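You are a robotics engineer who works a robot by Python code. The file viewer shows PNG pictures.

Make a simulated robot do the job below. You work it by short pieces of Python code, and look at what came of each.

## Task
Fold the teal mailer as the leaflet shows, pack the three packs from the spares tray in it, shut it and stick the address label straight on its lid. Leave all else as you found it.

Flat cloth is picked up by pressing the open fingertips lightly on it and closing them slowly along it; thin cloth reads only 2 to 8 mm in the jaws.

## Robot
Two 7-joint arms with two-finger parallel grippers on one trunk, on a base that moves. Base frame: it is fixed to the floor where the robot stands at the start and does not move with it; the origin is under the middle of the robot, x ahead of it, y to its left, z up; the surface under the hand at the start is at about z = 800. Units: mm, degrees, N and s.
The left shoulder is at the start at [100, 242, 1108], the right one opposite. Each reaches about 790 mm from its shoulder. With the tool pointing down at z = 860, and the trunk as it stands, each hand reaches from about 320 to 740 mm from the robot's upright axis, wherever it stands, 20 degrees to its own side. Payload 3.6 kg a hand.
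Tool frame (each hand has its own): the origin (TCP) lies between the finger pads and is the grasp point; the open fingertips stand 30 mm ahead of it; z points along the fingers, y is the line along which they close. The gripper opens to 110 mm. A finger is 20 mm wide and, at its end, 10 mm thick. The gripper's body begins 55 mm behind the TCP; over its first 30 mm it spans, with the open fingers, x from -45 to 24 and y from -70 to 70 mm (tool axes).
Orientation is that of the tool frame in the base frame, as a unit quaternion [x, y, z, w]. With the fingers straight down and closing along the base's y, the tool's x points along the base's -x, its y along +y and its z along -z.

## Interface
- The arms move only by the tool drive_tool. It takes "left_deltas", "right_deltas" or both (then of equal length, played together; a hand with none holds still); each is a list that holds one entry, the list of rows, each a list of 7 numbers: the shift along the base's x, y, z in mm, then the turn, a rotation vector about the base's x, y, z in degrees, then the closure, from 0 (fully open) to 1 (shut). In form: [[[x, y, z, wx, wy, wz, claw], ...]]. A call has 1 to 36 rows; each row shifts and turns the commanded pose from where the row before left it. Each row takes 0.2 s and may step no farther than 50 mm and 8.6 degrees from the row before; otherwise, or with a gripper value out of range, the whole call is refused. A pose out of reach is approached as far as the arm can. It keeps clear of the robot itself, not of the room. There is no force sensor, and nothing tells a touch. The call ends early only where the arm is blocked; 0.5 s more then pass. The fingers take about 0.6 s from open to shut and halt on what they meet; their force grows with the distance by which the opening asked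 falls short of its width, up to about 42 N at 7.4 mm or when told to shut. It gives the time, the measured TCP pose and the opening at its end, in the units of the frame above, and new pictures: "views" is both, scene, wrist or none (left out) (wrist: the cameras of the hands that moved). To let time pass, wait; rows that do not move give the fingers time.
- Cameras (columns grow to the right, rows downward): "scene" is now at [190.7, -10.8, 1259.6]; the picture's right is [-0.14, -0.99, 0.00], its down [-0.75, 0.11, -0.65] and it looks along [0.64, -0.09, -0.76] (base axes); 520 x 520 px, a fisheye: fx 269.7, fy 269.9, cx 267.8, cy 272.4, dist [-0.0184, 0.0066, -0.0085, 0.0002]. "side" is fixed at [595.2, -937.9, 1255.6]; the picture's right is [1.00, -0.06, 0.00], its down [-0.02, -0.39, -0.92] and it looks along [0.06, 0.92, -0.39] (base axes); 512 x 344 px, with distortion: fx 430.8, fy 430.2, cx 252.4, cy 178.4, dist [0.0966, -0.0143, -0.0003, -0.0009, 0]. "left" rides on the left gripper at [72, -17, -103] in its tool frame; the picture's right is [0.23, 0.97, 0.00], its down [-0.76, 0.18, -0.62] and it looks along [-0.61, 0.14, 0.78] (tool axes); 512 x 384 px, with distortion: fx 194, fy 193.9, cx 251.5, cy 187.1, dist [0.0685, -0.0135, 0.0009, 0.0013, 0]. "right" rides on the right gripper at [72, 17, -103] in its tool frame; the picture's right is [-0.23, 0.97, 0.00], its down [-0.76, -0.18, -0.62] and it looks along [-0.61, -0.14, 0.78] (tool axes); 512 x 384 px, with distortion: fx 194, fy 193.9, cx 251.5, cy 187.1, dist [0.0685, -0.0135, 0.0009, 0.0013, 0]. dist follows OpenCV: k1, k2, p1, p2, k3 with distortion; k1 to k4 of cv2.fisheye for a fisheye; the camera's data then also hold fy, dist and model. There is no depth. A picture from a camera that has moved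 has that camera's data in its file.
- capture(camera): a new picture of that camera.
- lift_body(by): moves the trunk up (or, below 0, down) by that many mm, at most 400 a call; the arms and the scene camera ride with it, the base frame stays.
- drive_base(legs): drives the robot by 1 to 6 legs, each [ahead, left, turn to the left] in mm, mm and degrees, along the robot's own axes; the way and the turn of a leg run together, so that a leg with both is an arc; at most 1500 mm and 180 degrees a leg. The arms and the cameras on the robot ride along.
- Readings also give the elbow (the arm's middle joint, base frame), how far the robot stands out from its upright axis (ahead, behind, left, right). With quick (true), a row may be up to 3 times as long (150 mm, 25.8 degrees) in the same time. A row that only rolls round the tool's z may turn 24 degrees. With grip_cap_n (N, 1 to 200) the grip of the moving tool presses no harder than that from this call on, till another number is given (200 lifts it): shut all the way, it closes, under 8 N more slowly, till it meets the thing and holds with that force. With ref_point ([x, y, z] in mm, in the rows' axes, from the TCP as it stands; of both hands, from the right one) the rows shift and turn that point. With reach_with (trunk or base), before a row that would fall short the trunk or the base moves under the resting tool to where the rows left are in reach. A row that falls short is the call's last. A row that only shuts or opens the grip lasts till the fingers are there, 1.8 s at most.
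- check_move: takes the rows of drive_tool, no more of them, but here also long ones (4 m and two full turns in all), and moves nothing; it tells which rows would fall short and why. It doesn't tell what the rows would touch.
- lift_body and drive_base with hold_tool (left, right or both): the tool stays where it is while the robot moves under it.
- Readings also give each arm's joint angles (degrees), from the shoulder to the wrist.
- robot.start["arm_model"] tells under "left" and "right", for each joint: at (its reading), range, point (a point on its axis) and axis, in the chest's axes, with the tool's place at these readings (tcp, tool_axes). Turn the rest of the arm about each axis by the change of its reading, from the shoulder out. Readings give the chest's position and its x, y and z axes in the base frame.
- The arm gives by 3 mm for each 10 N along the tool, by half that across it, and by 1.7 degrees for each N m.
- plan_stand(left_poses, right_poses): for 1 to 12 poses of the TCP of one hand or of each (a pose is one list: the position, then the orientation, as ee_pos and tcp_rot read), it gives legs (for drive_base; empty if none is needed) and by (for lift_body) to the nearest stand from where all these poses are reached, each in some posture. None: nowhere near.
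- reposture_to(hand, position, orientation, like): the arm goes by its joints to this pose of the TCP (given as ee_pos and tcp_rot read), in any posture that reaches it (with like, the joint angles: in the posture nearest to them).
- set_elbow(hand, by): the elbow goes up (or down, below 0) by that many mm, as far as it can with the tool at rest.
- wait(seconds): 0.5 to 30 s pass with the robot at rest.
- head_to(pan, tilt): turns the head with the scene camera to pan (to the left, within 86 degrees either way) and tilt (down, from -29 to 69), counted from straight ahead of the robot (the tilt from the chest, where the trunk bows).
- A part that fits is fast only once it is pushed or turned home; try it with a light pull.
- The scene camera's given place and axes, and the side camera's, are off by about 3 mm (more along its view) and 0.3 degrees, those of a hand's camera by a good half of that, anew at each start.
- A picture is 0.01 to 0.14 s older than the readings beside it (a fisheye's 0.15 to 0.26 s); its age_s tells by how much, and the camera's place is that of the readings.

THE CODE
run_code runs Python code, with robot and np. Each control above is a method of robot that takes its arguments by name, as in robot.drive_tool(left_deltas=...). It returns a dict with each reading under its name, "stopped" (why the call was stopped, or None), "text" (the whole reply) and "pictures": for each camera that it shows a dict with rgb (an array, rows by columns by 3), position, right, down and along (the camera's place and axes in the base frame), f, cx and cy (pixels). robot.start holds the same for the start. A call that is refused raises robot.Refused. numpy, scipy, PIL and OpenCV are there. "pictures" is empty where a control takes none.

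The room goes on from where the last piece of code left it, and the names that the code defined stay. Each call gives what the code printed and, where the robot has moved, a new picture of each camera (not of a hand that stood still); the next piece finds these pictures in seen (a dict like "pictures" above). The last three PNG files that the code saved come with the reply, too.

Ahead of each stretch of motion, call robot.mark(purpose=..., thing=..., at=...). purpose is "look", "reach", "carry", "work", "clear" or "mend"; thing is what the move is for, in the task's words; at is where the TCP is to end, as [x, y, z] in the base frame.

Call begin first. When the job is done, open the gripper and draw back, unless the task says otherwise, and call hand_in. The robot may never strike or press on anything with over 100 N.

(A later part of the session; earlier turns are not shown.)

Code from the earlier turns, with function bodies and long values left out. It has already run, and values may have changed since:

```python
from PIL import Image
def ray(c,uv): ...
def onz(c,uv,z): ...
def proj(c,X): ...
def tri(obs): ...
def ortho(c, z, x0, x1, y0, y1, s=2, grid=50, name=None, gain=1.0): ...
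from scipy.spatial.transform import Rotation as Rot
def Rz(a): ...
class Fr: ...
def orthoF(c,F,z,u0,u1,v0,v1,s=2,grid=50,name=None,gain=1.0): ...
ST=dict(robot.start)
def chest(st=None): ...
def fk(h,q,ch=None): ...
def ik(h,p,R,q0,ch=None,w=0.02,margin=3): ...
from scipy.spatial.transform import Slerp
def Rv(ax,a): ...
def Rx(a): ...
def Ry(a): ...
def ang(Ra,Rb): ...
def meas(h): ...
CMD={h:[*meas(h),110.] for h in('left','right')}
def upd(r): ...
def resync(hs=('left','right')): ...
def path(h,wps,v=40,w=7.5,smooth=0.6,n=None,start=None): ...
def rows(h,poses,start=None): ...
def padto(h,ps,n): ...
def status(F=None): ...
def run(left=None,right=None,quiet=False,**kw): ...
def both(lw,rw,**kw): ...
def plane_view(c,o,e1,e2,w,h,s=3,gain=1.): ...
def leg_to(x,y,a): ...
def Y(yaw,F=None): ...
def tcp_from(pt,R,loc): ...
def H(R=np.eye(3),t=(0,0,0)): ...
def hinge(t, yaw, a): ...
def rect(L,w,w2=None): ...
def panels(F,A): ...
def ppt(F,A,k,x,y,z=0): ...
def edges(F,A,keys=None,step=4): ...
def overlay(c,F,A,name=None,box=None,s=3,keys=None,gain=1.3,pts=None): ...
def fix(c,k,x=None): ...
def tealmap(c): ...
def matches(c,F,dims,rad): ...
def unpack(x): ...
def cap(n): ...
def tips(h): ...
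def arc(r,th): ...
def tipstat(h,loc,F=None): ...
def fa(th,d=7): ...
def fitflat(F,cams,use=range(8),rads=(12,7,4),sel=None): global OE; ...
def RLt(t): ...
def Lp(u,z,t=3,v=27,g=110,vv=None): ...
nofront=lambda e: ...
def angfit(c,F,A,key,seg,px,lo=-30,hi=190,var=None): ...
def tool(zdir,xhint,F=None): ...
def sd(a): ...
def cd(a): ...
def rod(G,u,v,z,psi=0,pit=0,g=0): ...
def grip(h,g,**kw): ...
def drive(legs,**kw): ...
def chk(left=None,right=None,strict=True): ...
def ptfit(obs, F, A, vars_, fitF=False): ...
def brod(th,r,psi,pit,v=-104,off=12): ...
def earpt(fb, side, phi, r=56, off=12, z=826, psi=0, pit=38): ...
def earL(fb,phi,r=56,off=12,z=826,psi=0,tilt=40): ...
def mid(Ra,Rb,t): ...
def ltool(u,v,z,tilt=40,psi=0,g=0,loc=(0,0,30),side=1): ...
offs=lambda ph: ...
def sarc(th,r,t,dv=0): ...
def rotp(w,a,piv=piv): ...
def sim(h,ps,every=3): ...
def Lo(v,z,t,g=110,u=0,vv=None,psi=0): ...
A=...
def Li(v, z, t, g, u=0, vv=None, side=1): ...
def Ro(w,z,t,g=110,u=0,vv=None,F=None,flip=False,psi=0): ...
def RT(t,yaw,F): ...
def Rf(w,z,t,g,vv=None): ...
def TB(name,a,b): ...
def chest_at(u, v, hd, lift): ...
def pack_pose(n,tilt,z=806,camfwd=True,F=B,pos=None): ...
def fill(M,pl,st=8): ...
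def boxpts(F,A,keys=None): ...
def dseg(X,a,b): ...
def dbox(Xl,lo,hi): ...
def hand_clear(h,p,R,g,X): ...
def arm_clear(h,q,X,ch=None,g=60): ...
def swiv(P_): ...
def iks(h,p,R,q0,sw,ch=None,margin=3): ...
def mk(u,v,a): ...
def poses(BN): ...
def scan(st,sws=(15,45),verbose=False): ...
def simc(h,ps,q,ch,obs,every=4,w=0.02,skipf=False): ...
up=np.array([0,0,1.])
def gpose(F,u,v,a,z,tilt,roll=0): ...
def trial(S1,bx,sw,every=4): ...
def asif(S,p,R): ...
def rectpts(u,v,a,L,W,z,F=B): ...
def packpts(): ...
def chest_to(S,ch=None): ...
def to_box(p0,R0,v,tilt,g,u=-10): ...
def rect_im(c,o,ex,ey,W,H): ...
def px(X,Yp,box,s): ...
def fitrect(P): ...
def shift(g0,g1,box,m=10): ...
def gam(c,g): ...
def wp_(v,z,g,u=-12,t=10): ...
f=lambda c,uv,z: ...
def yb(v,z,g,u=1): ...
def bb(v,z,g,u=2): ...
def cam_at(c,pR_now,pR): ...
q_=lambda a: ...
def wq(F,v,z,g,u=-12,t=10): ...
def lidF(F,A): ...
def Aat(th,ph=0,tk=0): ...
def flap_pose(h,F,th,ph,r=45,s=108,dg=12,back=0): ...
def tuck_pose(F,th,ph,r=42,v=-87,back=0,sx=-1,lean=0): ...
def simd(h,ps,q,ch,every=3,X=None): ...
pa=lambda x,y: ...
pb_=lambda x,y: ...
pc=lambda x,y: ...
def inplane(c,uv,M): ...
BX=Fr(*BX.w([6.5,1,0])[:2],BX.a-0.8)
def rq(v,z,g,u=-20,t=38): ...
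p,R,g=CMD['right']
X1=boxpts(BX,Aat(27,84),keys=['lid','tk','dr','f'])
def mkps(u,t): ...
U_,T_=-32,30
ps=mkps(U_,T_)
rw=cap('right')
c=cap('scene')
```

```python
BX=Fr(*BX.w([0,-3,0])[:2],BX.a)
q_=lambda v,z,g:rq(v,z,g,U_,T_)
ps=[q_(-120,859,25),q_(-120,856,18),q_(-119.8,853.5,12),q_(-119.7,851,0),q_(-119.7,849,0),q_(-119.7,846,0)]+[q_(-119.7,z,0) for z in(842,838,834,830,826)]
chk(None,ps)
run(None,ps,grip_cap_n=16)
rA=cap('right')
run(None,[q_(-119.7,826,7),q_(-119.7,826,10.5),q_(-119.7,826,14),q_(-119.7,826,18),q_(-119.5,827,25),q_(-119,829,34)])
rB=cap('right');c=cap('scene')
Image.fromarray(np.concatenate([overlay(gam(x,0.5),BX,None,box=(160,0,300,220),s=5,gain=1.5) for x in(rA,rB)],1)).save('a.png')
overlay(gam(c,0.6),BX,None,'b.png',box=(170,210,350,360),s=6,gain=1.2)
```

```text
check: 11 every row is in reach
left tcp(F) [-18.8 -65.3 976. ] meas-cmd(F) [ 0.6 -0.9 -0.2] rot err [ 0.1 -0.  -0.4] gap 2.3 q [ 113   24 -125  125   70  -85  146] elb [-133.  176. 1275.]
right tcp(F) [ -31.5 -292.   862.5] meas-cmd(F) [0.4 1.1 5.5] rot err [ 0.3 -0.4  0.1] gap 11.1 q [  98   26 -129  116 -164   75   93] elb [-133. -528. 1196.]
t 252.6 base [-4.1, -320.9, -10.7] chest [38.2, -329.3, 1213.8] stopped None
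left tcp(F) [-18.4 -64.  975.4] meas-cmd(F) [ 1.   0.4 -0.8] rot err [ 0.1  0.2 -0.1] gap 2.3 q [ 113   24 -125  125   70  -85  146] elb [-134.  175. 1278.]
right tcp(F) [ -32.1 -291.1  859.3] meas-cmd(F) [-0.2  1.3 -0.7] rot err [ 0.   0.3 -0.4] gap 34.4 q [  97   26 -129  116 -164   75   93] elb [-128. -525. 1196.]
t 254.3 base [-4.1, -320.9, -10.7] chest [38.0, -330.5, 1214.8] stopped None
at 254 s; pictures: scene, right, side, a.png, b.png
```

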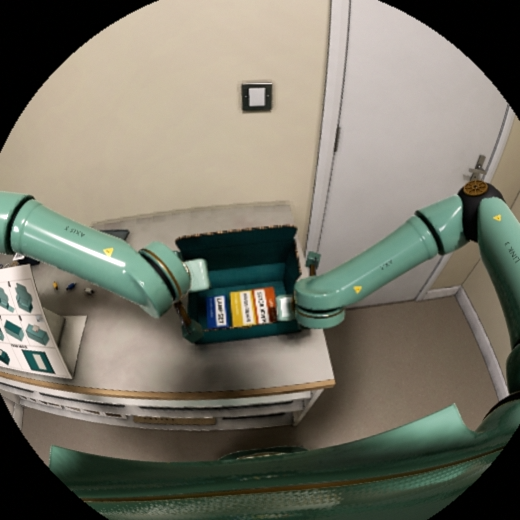

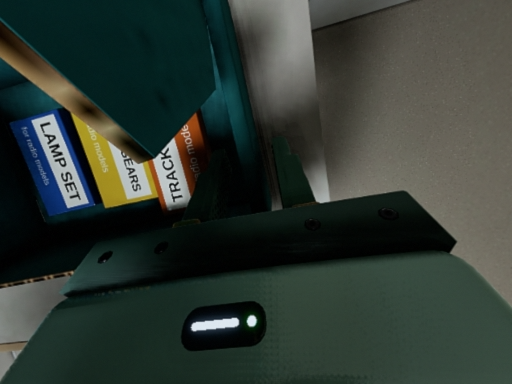

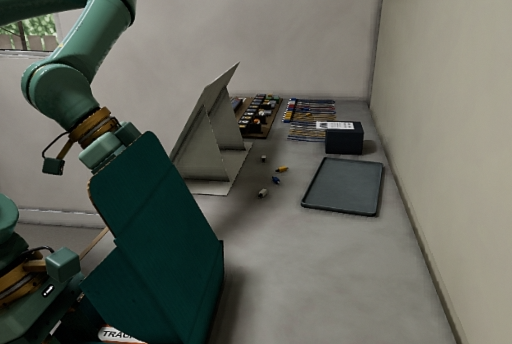

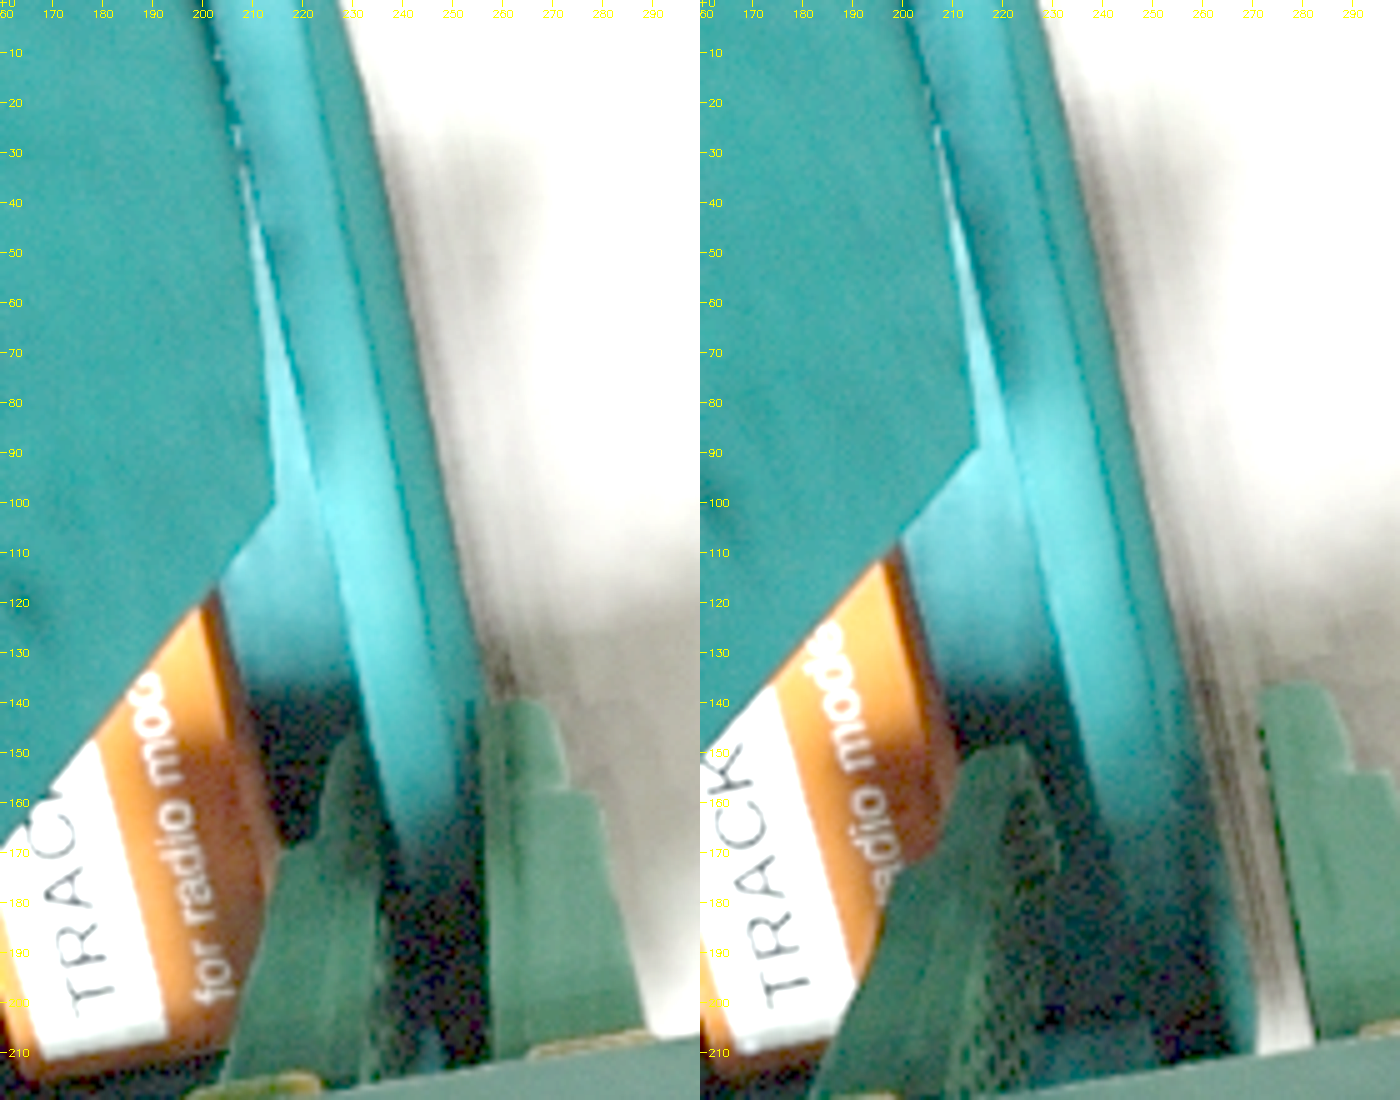

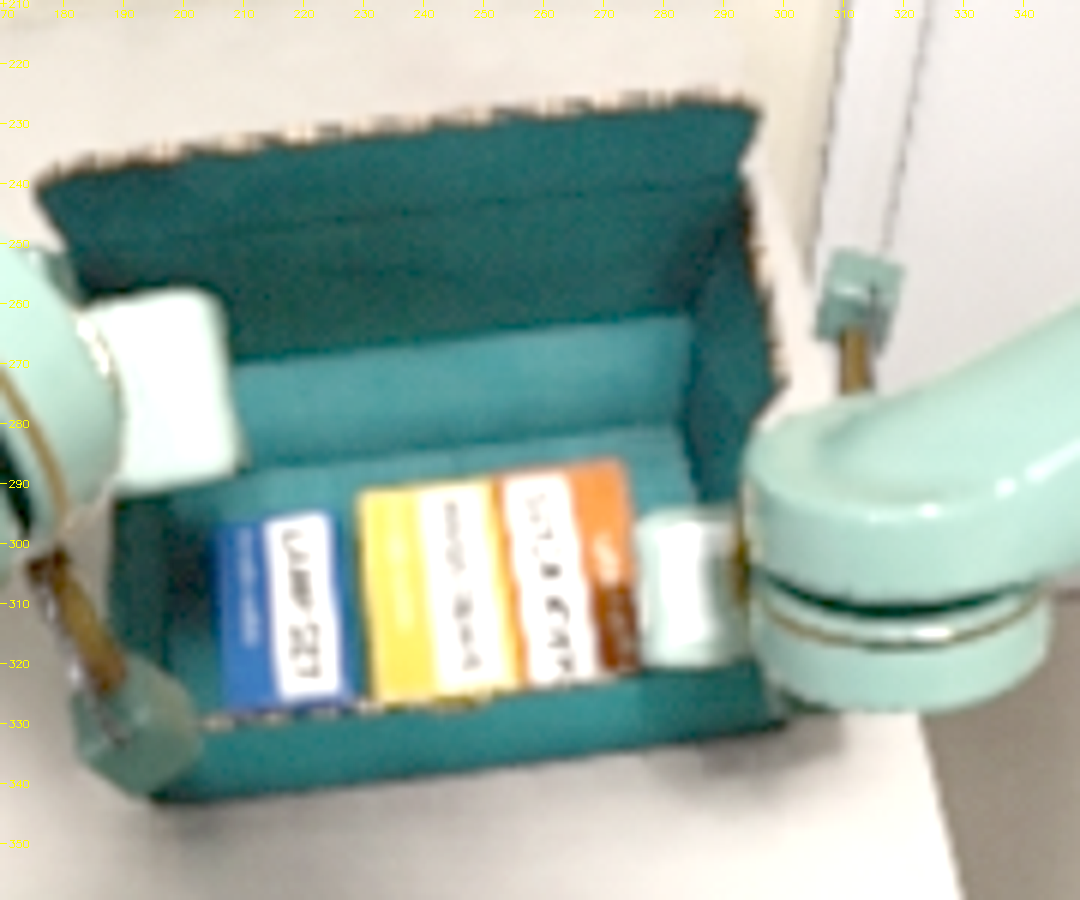

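```python
lw=cap('left');SC6=c
pts=np.array([BX.w([u,sg*v,803]) for u in(75,50,20) for v,sg in((114.6,1),(114.6,-1))]+[BX.w([-78.5,sg*123.5,800]) for sg in(1,-1)])
overlay(gam(c,0.6),BX,None,'a.png',box=(180,255,305,350),s=10,gain=1.3,pts=pts)
overlay(gam(lw,0.5),BX,None,'b.png',box=(20,0,350,140),s=4,gain=1.5,pts=pts)
```

```text
at 254 s; pictures: a.png, b.png
```

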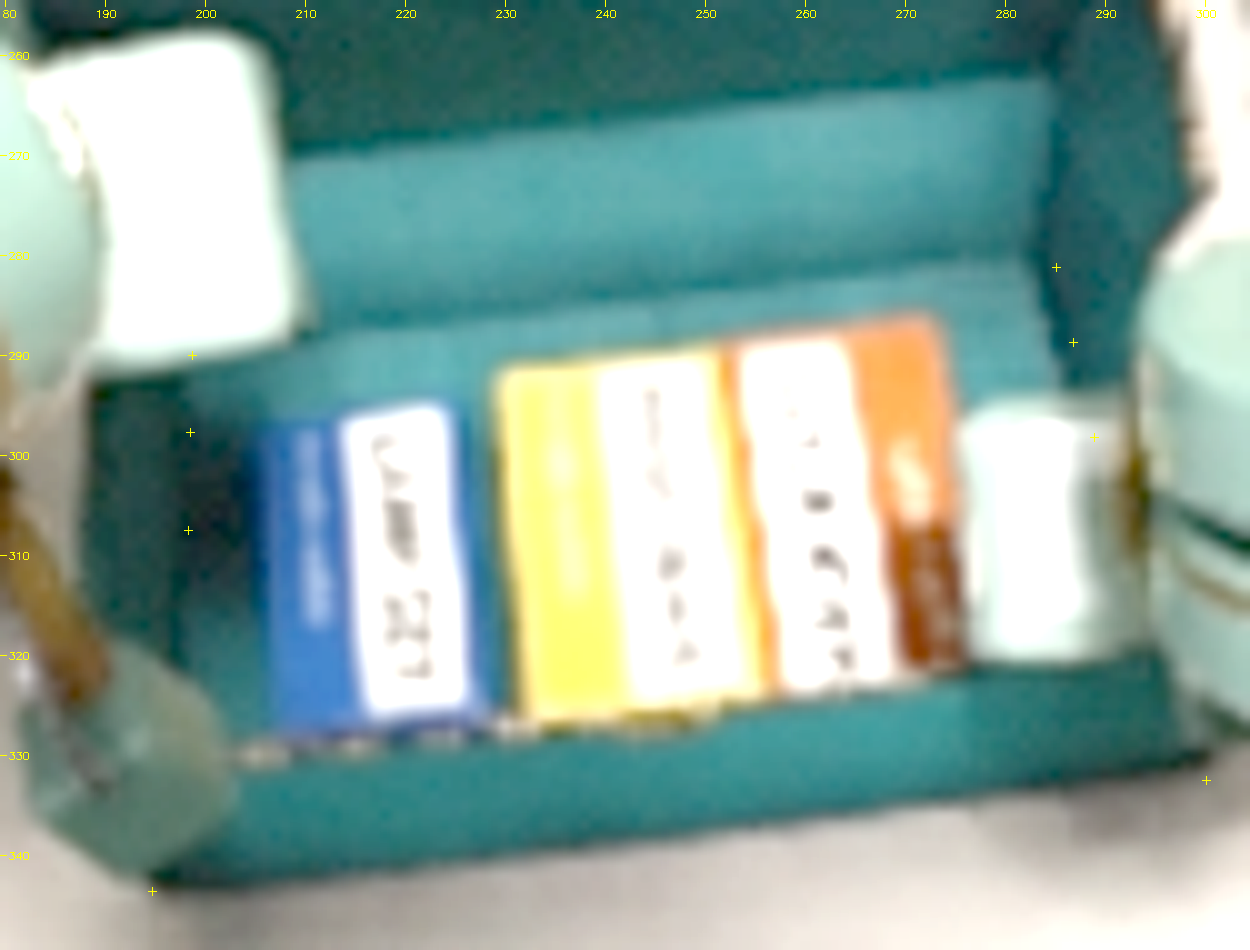

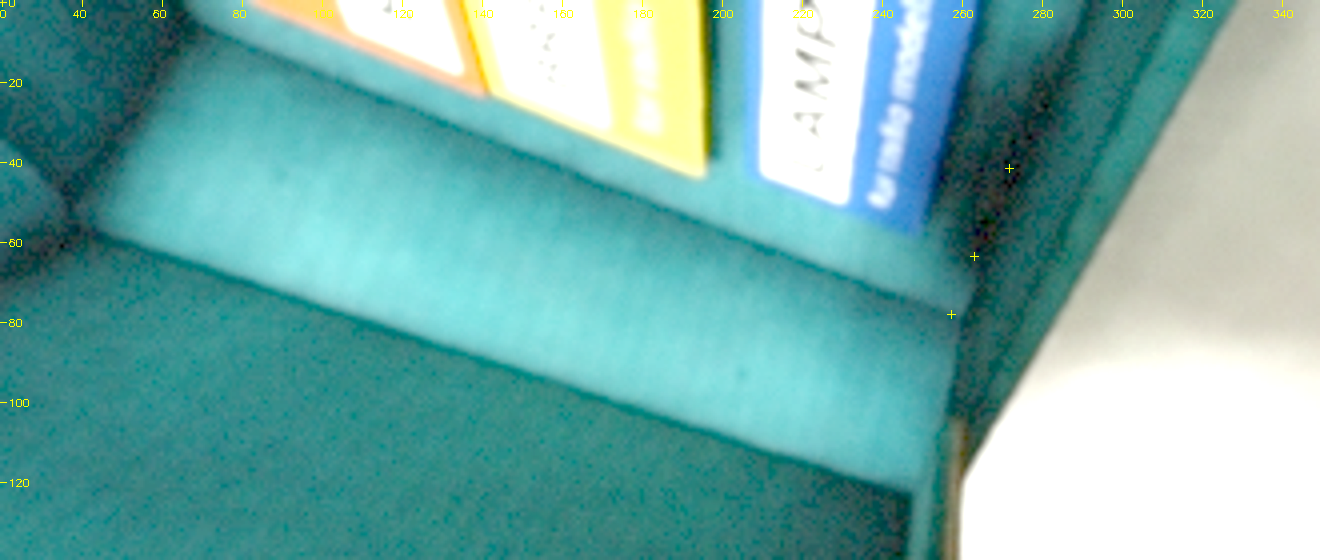

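```python
pv=BX.w([-60,0,0]);a_=BX.a+1.2;o_=pv-Rz(a_)@np.array([-60,0,0]);BX=Fr(o_[0],o_[1],a_)
ps=[q_(-119.7,836,26),q_(-119.7,841,16),q_(-119.7,842.5,0),q_(-119.7,843.5,0),q_(-119.7,843.5,0)]
chk(None,ps);run(None,ps,grip_cap_n=24)
run(None,[q_(-119.7,z,0) for z in(840,836,832,828,825)],grip_cap_n=18)
run(None,[q_(-119.7,826,7),q_(-119.7,826,10.5),q_(-119.7,826,14),q_(-119.7,826,18),q_(-119.5,827,25),q_(-119,829,32)])
rB=cap('right');c=cap('scene')
pts=np.array([BX.w([u,sg*v,803]) for u in(75,50,20) for v,sg in((114.6,1),(114.6,-1))]+[BX.w([-78.5,sg*123.5,800]) for sg in(1,-1)])
overlay(gam(c,0.6),BX,None,'a.png',box=(180,255,305,350),s=10,gain=1.3,pts=pts)
overlay(gam(rB,0.5),BX,None,'b.png',box=(160,0,300,220),s=4,gain=1.5)
```

```text
check: 5 every row is in reach
left tcp(F) [-18.3 -63.9 975.3] meas-cmd(F) [ 1.2  0.5 -0.9] rot err [-0.   0.1 -0. ] gap 2.3 q [ 113   24 -125  125   70  -85  146] elb [-135.  179. 1277.]
right tcp(F) [ -28.5 -291.6  872.9] meas-cmd(F) [ 1.   1.2 -1.6] rot err [ 0.   0.1 -0.3] gap 9.1 q [ 100   27 -129  117 -162   74   92] elb [-132. -528. 1206.]
t 256.0 base [-4.1, -320.9, -10.7] chest [37.9, -330.8, 1214.5] stopped None
left tcp(F) [-19.9 -63.7 976.2] meas-cmd(F) [-0.5  0.7  0. ] rot err [-0.  -0.   0.1] gap 2.3 q [ 113   24 -125  125   70  -85  146] elb [-135.  179. 1277.]
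right tcp(F) [ -29.3 -291.8  861.3] meas-cmd(F) [0.1 1.1 5.3] rot err [-0.  -0.4 -0.2] gap 9.2 q [  98   26 -129  116 -164   74   92] elb [-130. -524. 1194.]
t 257.5 base [-4.1, -320.9, -10.7] chest [37.6, -328.9, 1214.3] stopped None
left tcp(F) [-18.7 -63.9 976.2] meas-cmd(F) [0.8 0.5 0. ] rot err [-0.   0.2 -0.1] gap 2.3 q [ 113   24 -125  125   70  -85  146] elb [-132.  175. 1277.]
right tcp(F) [ -31.  -292.4  860.8] meas-cmd(F) [-1.5 -0.3  0.8] rot err [-0.1  0.1 -0.2] gap 32.2 q [  98   26 -129  116 -164   74   92] elb [-130. -525. 1195.]
t 260.5 base [-4.1, -320.9, -10.7] chest [38.3, -330.5, 1214.0] stopped None
at 261 s; pictures: scene, side, a.png, b.png
```

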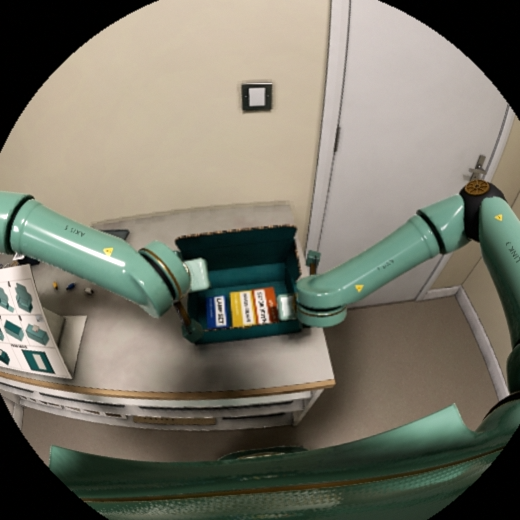

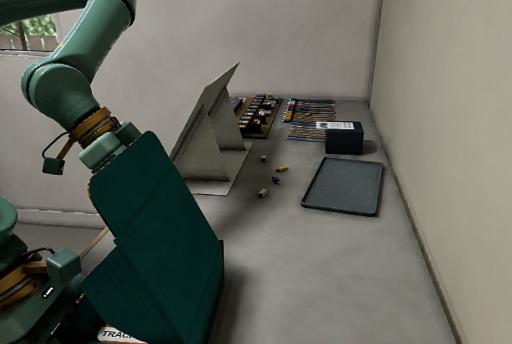

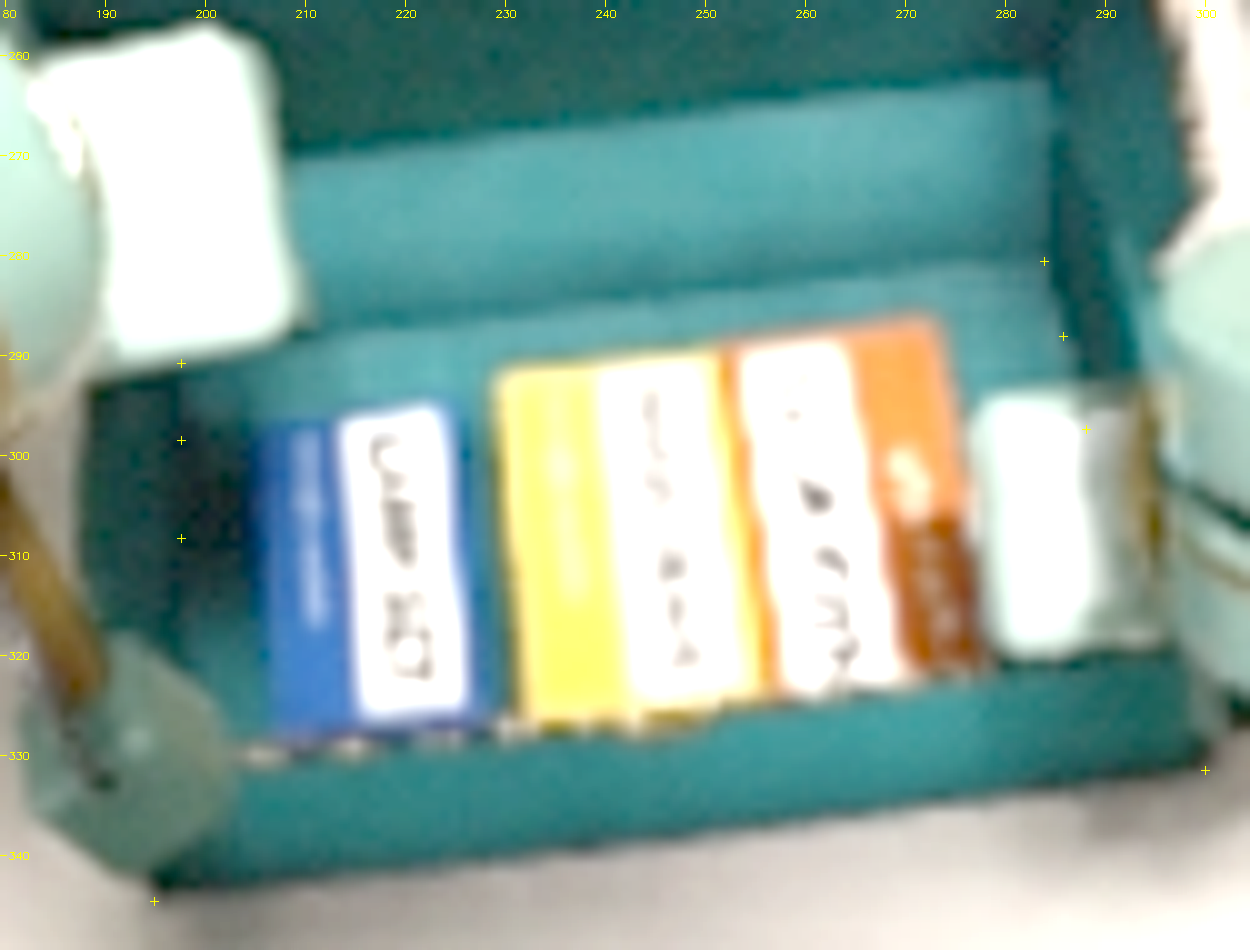

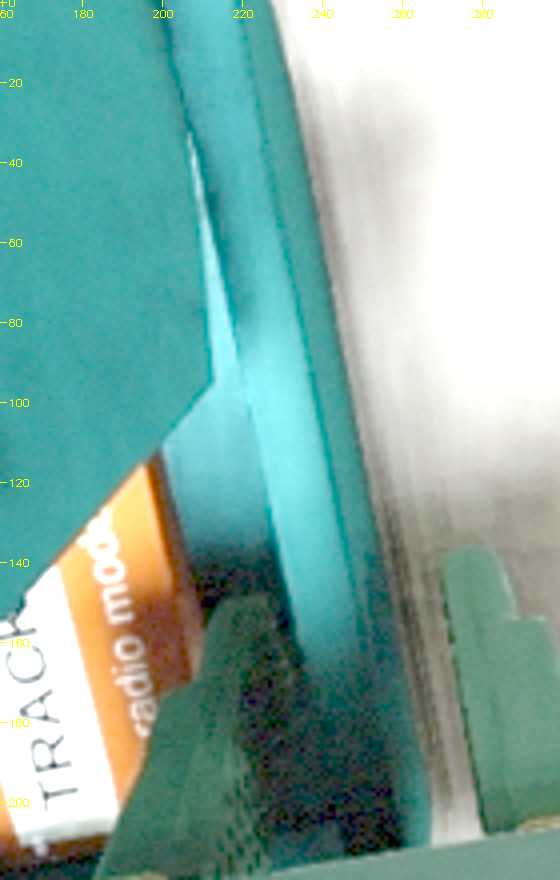

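```python
status()
print(A)
```

```text
left tcp(F) [-18.7 -63.9 976.2] meas-cmd(F) [0.8 0.5 0. ] rot err [-0.   0.2 -0.1] gap 2.3 q [ 113   24 -125  125   70  -85  146] elb [-132.  175. 1277.]
right tcp(F) [ -31.  -292.4  860.8] meas-cmd(F) [-1.5 -0.3  0.8] rot err [-0.1  0.1 -0.2] gap 32.2 q [  98   26 -129  116 -164   74   92] elb [-130. -525. 1195.]
t 260.5 base [-4.1, -320.9, -10.7] chest [38.3, -330.5, 1214.0] stopped None
{'f': 88, 'b': 90.5, 'fl': 90, 'fr': 90, 'bl': 90, 'br': 88, 'lid': -10, 'dl': 0, 'dr': 0, 'tk': -2, 'l': 88, 'l1': 90, 'l2': 92, 'r': 89, 'r1': 75, 'r2': 75}
at 261 s; pictures: none, as the robot has not moved
```

```python
A['r1']=90;A['r2']=92
cs=cap('scene');cl=cap('left');cr=cap('right');cd_=cap('side')
a=Aat(27,95,0)
im=overlay(cs,BX,a,'s1.png',box=(150,120,390,360),s=4)
overlay(cs,BX,None,'s2.png',box=(150,120,390,360),s=4)
overlay(cd_,BX,None,'s3.png',s=2)
```

```text
at 261 s; pictures: s1.png, s2.png, s3.png
```

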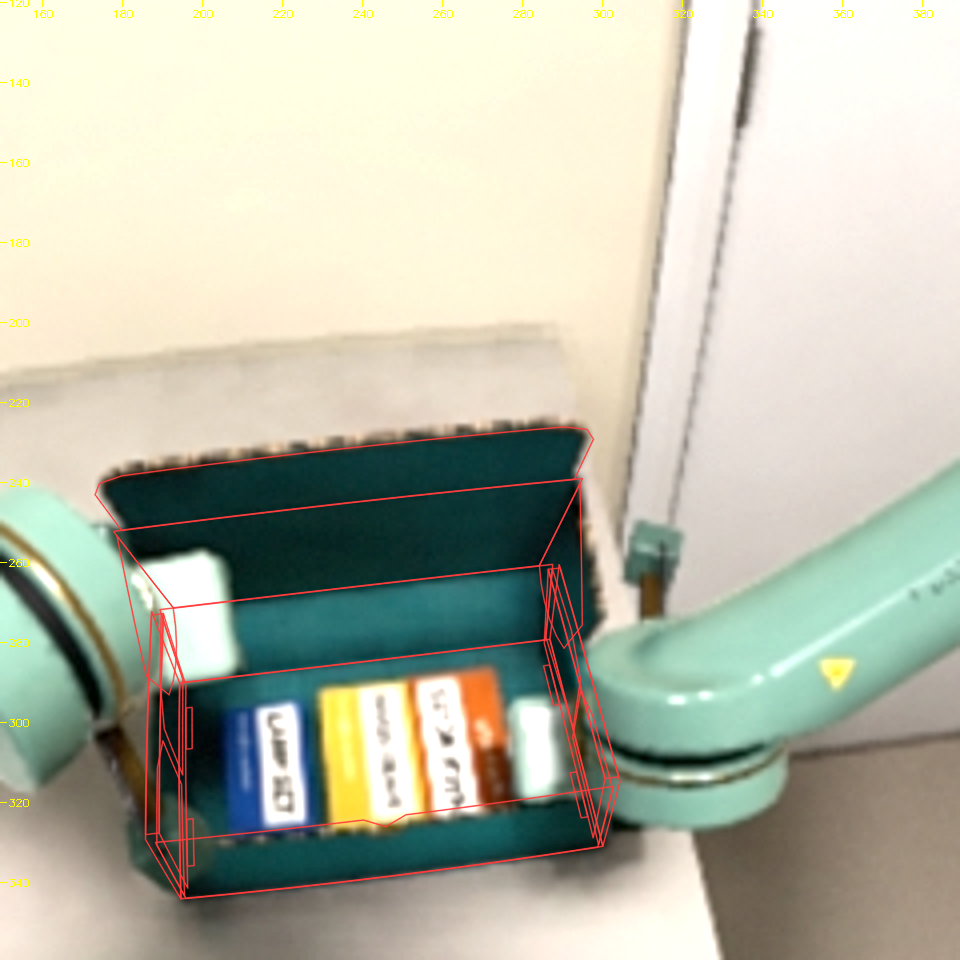

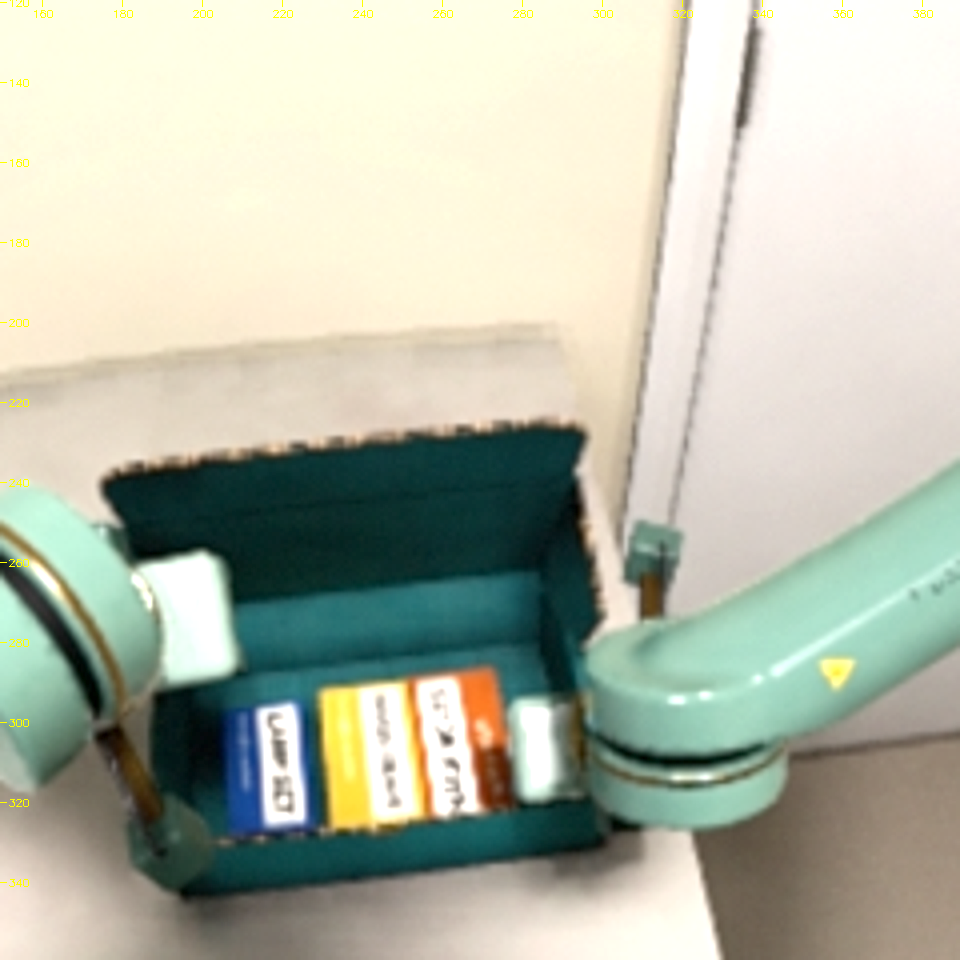

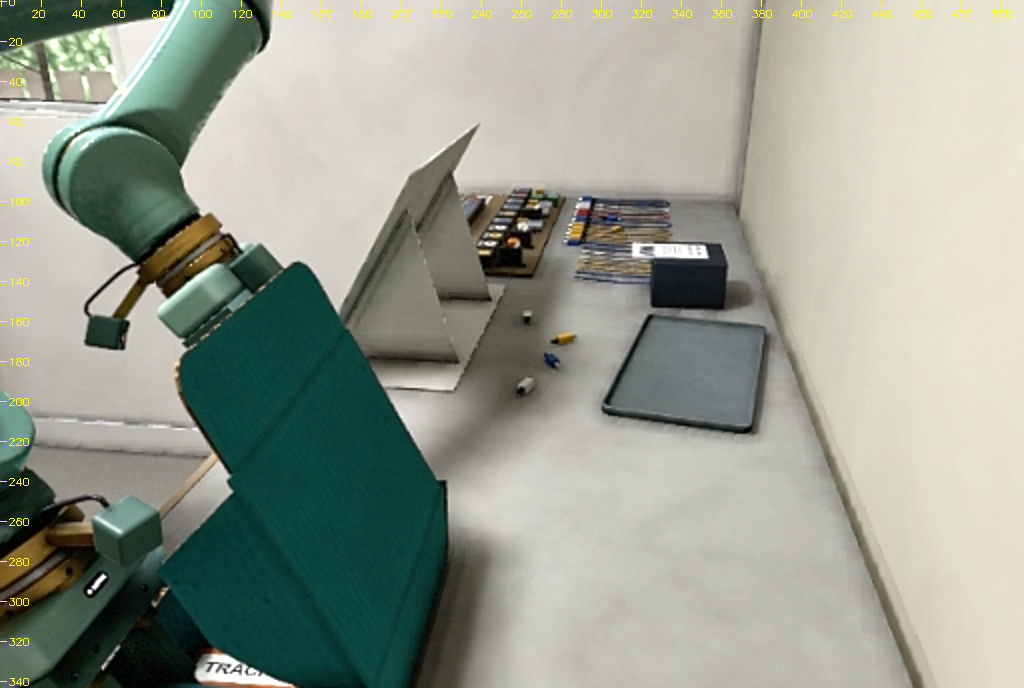

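```python
a=Aat(27,95,0);a['dr']=60
X=boxpts(BX,a)
p0,R0,g0=CMD['right']
pa,Ra=tuck_pose(BX,27,0,back=45)
print(BX.l(p0),BX.R.T@R0);print(BX.l(pa),BX.R.T@Ra, ang(R0,Ra))
q=np.array(ST['right_joint angles']);ch=chest()
vv=BX.R[:,1];uu=BX.R[:,0]
Rm=Slerp([0,1],Rot.from_matrix([R0,Ra]))
wps=[(p0+up*66,R0,32,22),(p0+up*100-vv*45,Rm(0.25).as_matrix(),28),(pa-vv*25-up*10,Rm(0.85).as_matrix(),24),(pa,Ra,24)]
ps=path('right',wps,v=35,w=7.5)
print(len(ps))
qe=simd('right',ps,q,ch,2,X)
print(robot.start['arm_model']['right'].keys() if isinstance(robot.start['arm_model']['right'],dict) else None)
chk(right=ps,strict=False)
```

```text
[ -47. -119.  860.] [[ 0.9  0.   0.5]
 [ 0.  -1.   0. ]
 [ 0.5  0.  -0.9]]
[ -10.2 -162.  1049.9] [[ 0.5 -0.9 -0. ]
 [ 0.   0.   1. ]
 [-0.9 -0.5  0. ]] 121.74690429342641
21
  0 [ -47. -119.  869.] [ 102   24 -133  117 -161   71   96] e0 d365 elb [-127. -518. 1216.] {'fing': 10, 'cam': 2}
  2 [ -47. -119.  909.] [ 108   26 -131  121 -156   72   93] e0 d347 elb [-132. -527. 1246.] {'fing': 10, 'body': 27, 'cam': 6}
  4 [ -47. -132.  936.] [ 111   35 -127  122 -144   65   88] e0 d340 elb [-154. -568. 1258.] {'fing': 19}
  6 [ -47. -154.  953.] [ 111   46 -123  120 -124   54   77] e0 d349 elb [-188. -617. 1251.] {'fing': 7}
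  8 [ -43. -166.  969.] [ 108   53 -117  115 -100   50   60] e0 d372 elb [-212. -643. 1237.] {'fing': -2}
  10 [ -35. -171.  985.] [ 102   56 -110  108  -80   53   46] e0 d401 elb [-224. -654. 1219.] {'fing': 2}
  12 [ -28. -176. 1001.] [  96   58 -103  100  -64   58   35] e0 d428 elb [-230. -659. 1201.] {'fing': 17}
  14 [ -21. -181. 1017.] [ 90  58 -98  94 -51  65  28] e0 d453 elb [-232. -659. 1185.] {}
  16 [ -13. -185. 1033.] [ 85  58 -94  88 -40  70  24] e0 d472 elb [-233. -658. 1170.] {}
  18 [ -10. -175. 1045.] [ 79  56 -90  86 -29  72  24] e0 d478 elb [-233. -654. 1152.] {}
  20 [ -10. -162. 1050.] [ 75  55 -88  87 -21  70  24] e0 d475 elb [-233. -651. 1138.] {'fing': 26}
dict_keys(['at', 'range', 'point', 'axis', 'slides', 'tcp', 'tool_axes'])
check: 21 every row is in reach
at 261 s; pictures: scene, side
```

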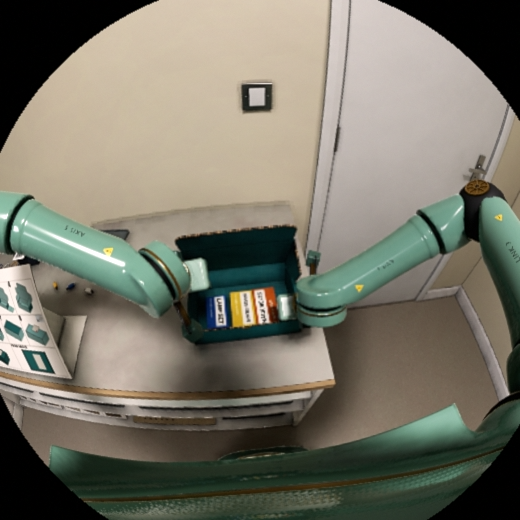

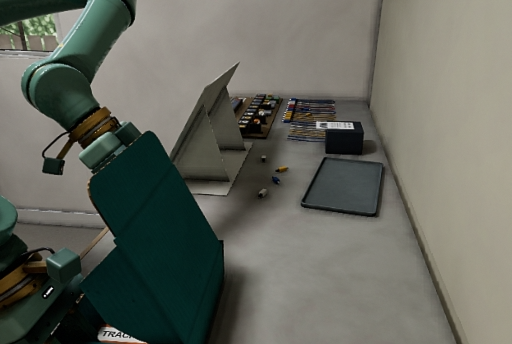

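```python
wps=[(p0+up*62-uu*10,R0,32,24),(p0+up*88-vv*62-uu*18,Rm(0.2).as_matrix(),28),(pa-vv*42-up*30-uu*15,Rm(0.7).as_matrix(),24),(pa,Ra,24)]
ps=path('right',wps,v=35,w=7.5)
print(len(ps))
qe=simd('right',ps,q,ch,1,X)
chk(right=ps,strict=False)
```

```text
21
  0 [ -48. -119.  869.] [ 102   24 -133  117 -161   71   96] e0 d363 elb [-126. -517. 1218.] {'fing': 10, 'cam': 4}
  1 [ -52. -119.  889.] [ 105   25 -132  120 -159   72   96] e0 d352 elb [-128. -521. 1233.] {'fing': 10, 'cam': 6}
  2 [ -55. -121.  910.] [ 108   26 -131  123 -156   72   94] e0 d339 elb [-133. -528. 1249.] {'fing': 12, 'cam': 8}
  3 [ -58. -130.  925.] [ 110   31 -130  125 -152   69   92] e0 d330 elb [-145. -552. 1258.] {'fing': 19, 'cam': 25}
  4 [ -61. -147.  934.] [ 111   38 -129  125 -144   62   89] e0 d327 elb [-166. -586. 1258.] {'fing': 29}
  5 [ -63. -166.  942.] [ 112   46 -128  125 -134   56   83] e0 d329 elb [-190. -617. 1256.] {'fing': 24}
  6 [ -63. -179.  950.] [ 113   51 -127  123 -122   51   75] e0 d336 elb [-210. -639. 1253.] {'fing': 23}
  7 [ -59. -184.  958.] [ 112   55 -124  120 -109   49   66] e0 d350 elb [-222. -650. 1247.] {'fing': 20}
  8 [ -55. -187.  967.] [ 110   57 -121  116  -97   49   57] e0 d366 elb [-230. -658. 1239.] {'fing': 15}
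  9 [ -50. -190.  975.] [ 107   59 -117  113  -86   50   48] e0 d381 elb [-236. -663. 1231.] {'fing': 14}
  10 [ -45. -192.  984.] [ 104   60 -113  109  -76   53   41] e0 d397 elb [-240. -666. 1223.] {'fing': 18}
  11 [ -40. -195.  992.] [ 101   60 -110  105  -68   56   35] e0 d413 elb [-242. -668. 1215.] {'fing': 26}
  12 [ -36. -198. 1001.] [  99   61 -107  101  -60   60   30] e0 d428 elb [-243. -669. 1207.] {}
  13 [ -31. -201. 1009.] [  96   61 -105   97  -54   63   26] e0 d442 elb [-243. -669. 1200.] {}
  14 [ -27. -202. 1018.] [  93   60 -103   93  -48   67   23] e0 d454 elb [-242. -667. 1194.] {}
  15 [ -23. -197. 1024.] [  91   60 -101   91  -42   69   22] e0 d462 elb [-239. -665. 1186.] {}
  16 [ -20. -189. 1030.] [ 88  59 -99  89 -36  70  22] e0 d468 elb [-236. -662. 1177.] {}
  17 [ -17. -181. 1036.] [ 85  58 -97  88 -31  70  22] e0 d472 elb [-234. -658. 1168.] {}
  18 [ -14. -172. 1042.] [ 82  57 -95  87 -25  70  22] e0 d474 elb [-232. -655. 1159.] {}
  19 [ -11. -165. 1048.] [ 80  56 -94  87 -20  70  22] e0 d475 elb [-230. -652. 1151.] {'fing': 28}
  20 [ -10. -162. 1050.] [ 79  55 -93  87 -18  70  22] e0 d475 elb [-230. -651. 1147.] {'fing': 26}
check: 21 every row is in reach
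at 261 s; pictures: scene, side
```

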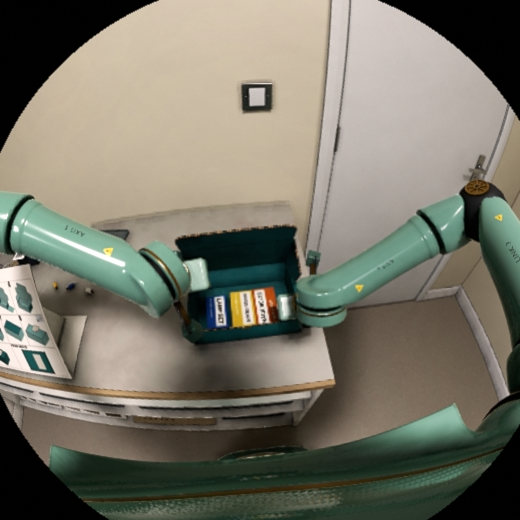

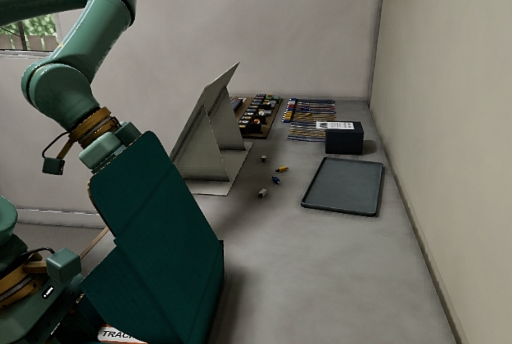

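```python
pg,Rg=tuck_pose(BX,27,0)
robot.mark(purpose='reach',thing='tuck flap of the mailer',at=list(map(float,pg)))
r=run(right=ps)
cs=cap('scene');cr=cap('right');cd_=cap('side')
overlay(cs,BX,a,'s1.png',box=(150,120,390,360),s=4,keys=['tk','lid'],pts=tips('right'))
overlay(gam(cr,0.7),BX,a,'s2.png',s=2,keys=['tk','lid'],pts=tips('right'))
overlay(cd_,BX,a,'s3.png',box=(0,90,250,344),s=4,keys=['tk','lid'],pts=tips('right'))
```

```text
left tcp(F) [-18.7 -64.  976.2] meas-cmd(F) [0.7 0.3 0. ] rot err [-0.   0.2 -0. ] gap 2.3 q [ 113   24 -125  125   71  -85  146] elb [-134.  177. 1278.]
right tcp(F) [   8.4 -334.2 1048. ] meas-cmd(F) [ 0.2  0.2 -1.9] rot err [0.1 0.  0.3] gap 23.7 q [ 78  56 -92  87 -18  70  22] elb [-228. -649. 1143.]
t 265.2 base [-4.1, -320.9, -10.7] chest [39.5, -328.8, 1213.0] stopped None
at 265 s; pictures: scene, right, side, s1.png, s2.png, s3.png
```

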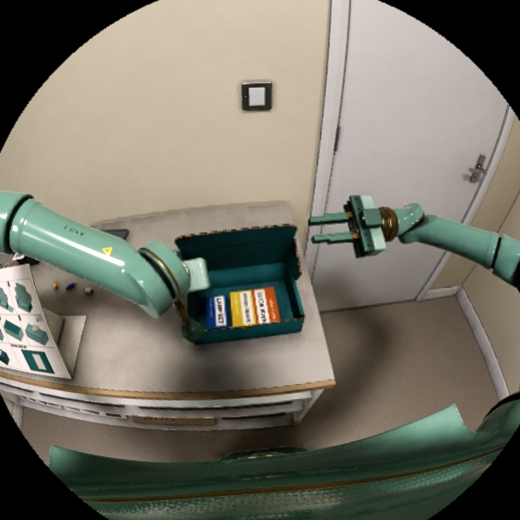

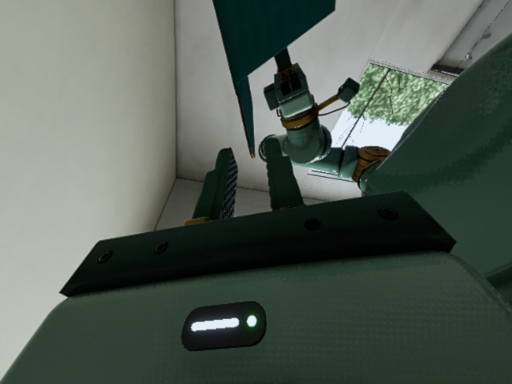

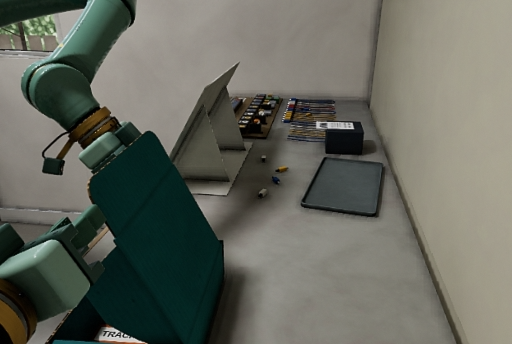

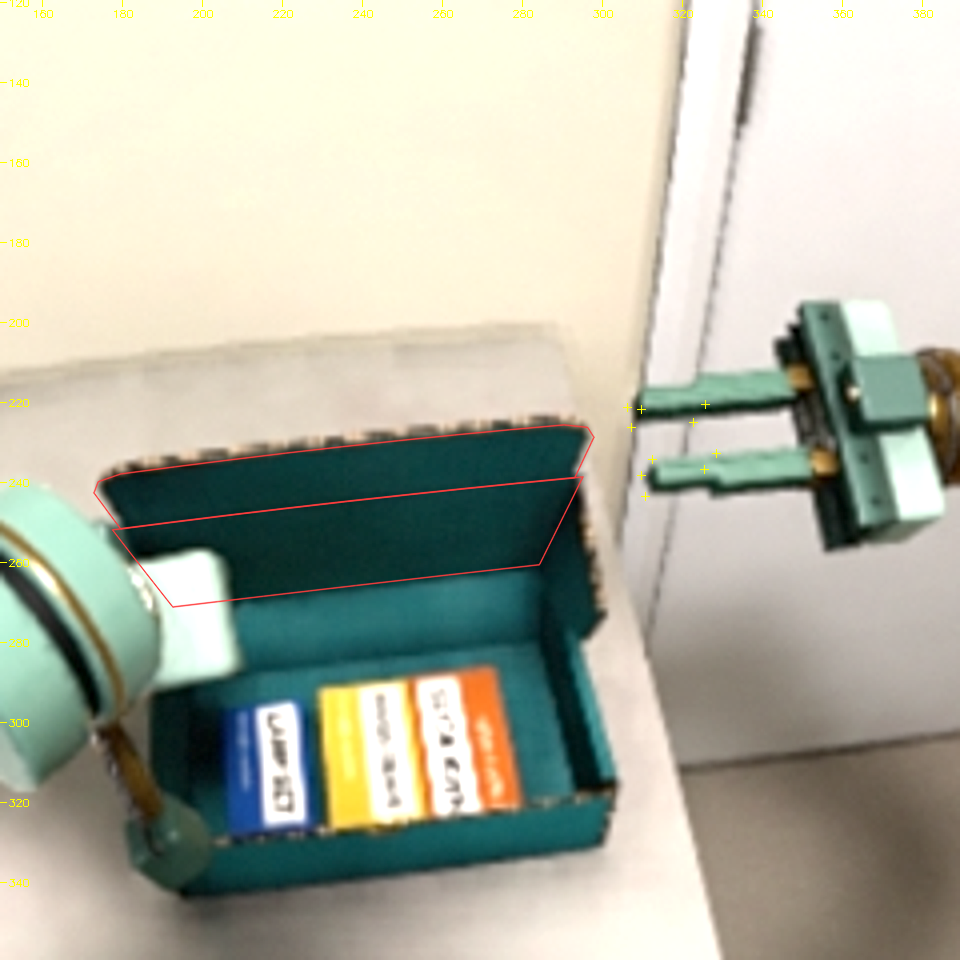

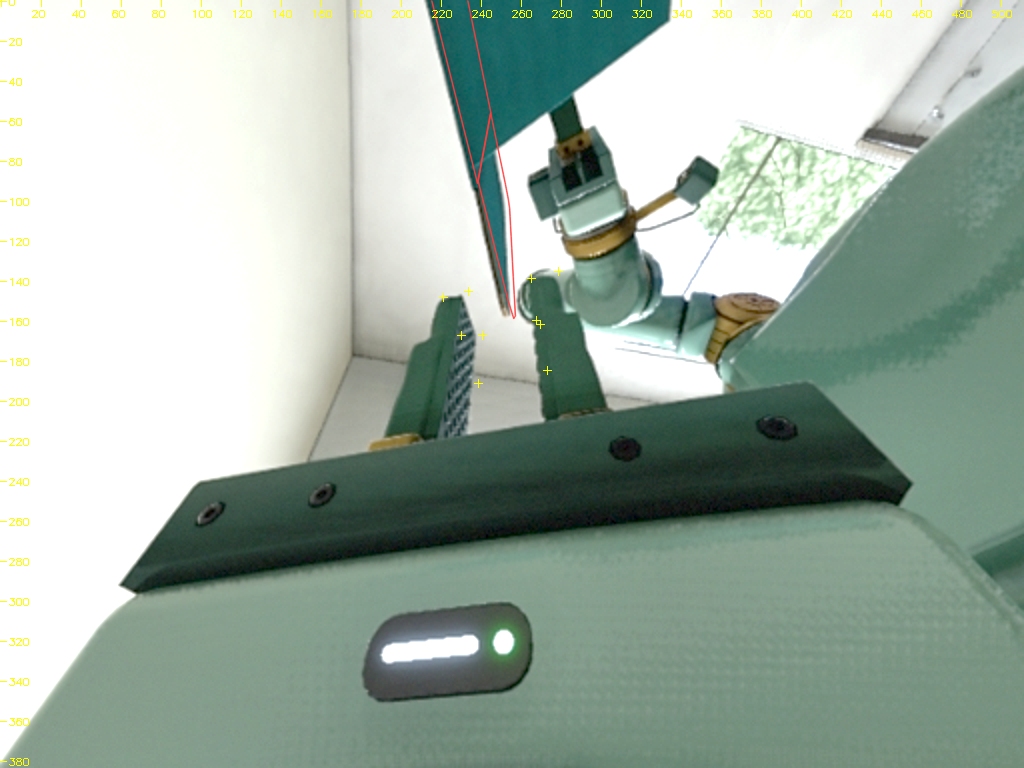

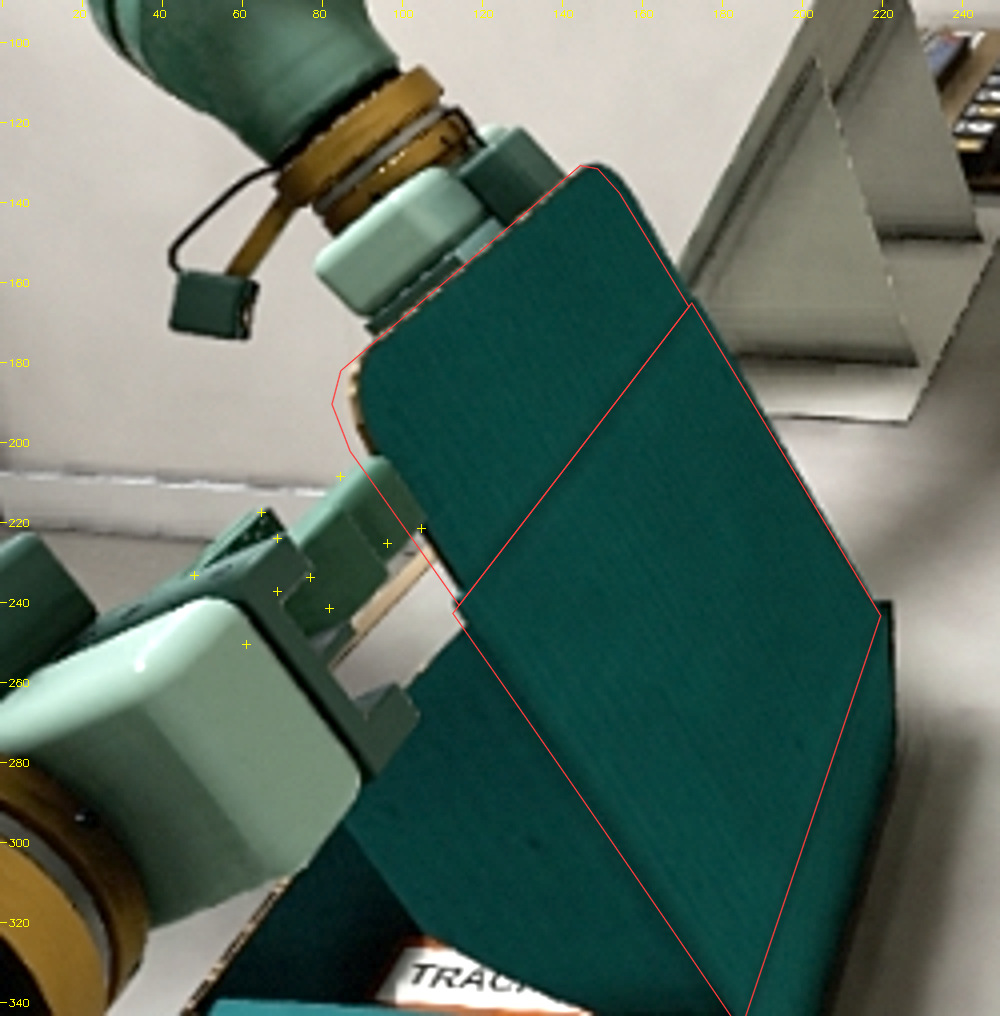

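```python
ps=path('right',[(pg,Rg,22)],v=22)
run(right=ps,quiet=True)
r=grip('right',0,grip_cap_n=35)
cs=cap('scene');cr=cap('right');cd_=cap('side')
overlay(cs,BX,a,'s1.png',box=(160,200,340,360),s=5,keys=['tk','lid','f'],pts=tips('right'))
overlay(gam(cr,0.7),BX,a,'s2.png',box=(130,0,380,230),s=4,keys=['tk','lid'],pts=tips('right'))
overlay(cd_,BX,a,'s3.png',box=(0,90,250,344),s=4,keys=['tk','lid'],pts=tips('right'))
print(robot.start['arm_model']['left']['range'],robot.start['arm_model']['right']['range'])
```

```text
left tcp(F) [-18.8 -64.2 975.9] meas-cmd(F) [ 0.6  0.2 -0.3] rot err [-0.   0.1 -0. ] gap 2.3 q [ 113   24 -125  125   70  -86  146] elb [-134.  177. 1278.]
right tcp(F) [   7.4 -288.3 1049.1] meas-cmd(F) [ 0.1  1.1 -0.8] rot err [ 0.1  0.4 -0.1] gap 1.6 q [ 77  52 -91  90 -16  61  26] elb [-218. -636. 1136.]
t 267.7 base [-4.1, -320.9, -10.7] chest [39.5, -328.8, 1212.9] stopped None
[[-66.0, 170.0], [-23.0, 147.0], [-147.0, 147.0], [2.0, 144.0], [-164.0, 164.0], [-164.0, 164.0], [-172.0, 172.0]] [[-66.0, 170.0], [-23.0, 147.0], [-147.0, 147.0], [2.0, 144.0], [-164.0, 164.0], [-164.0, 164.0], [-172.0, 172.0]]
at 268 s; pictures: scene, right, side, s1.png, s2.png, s3.png
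```

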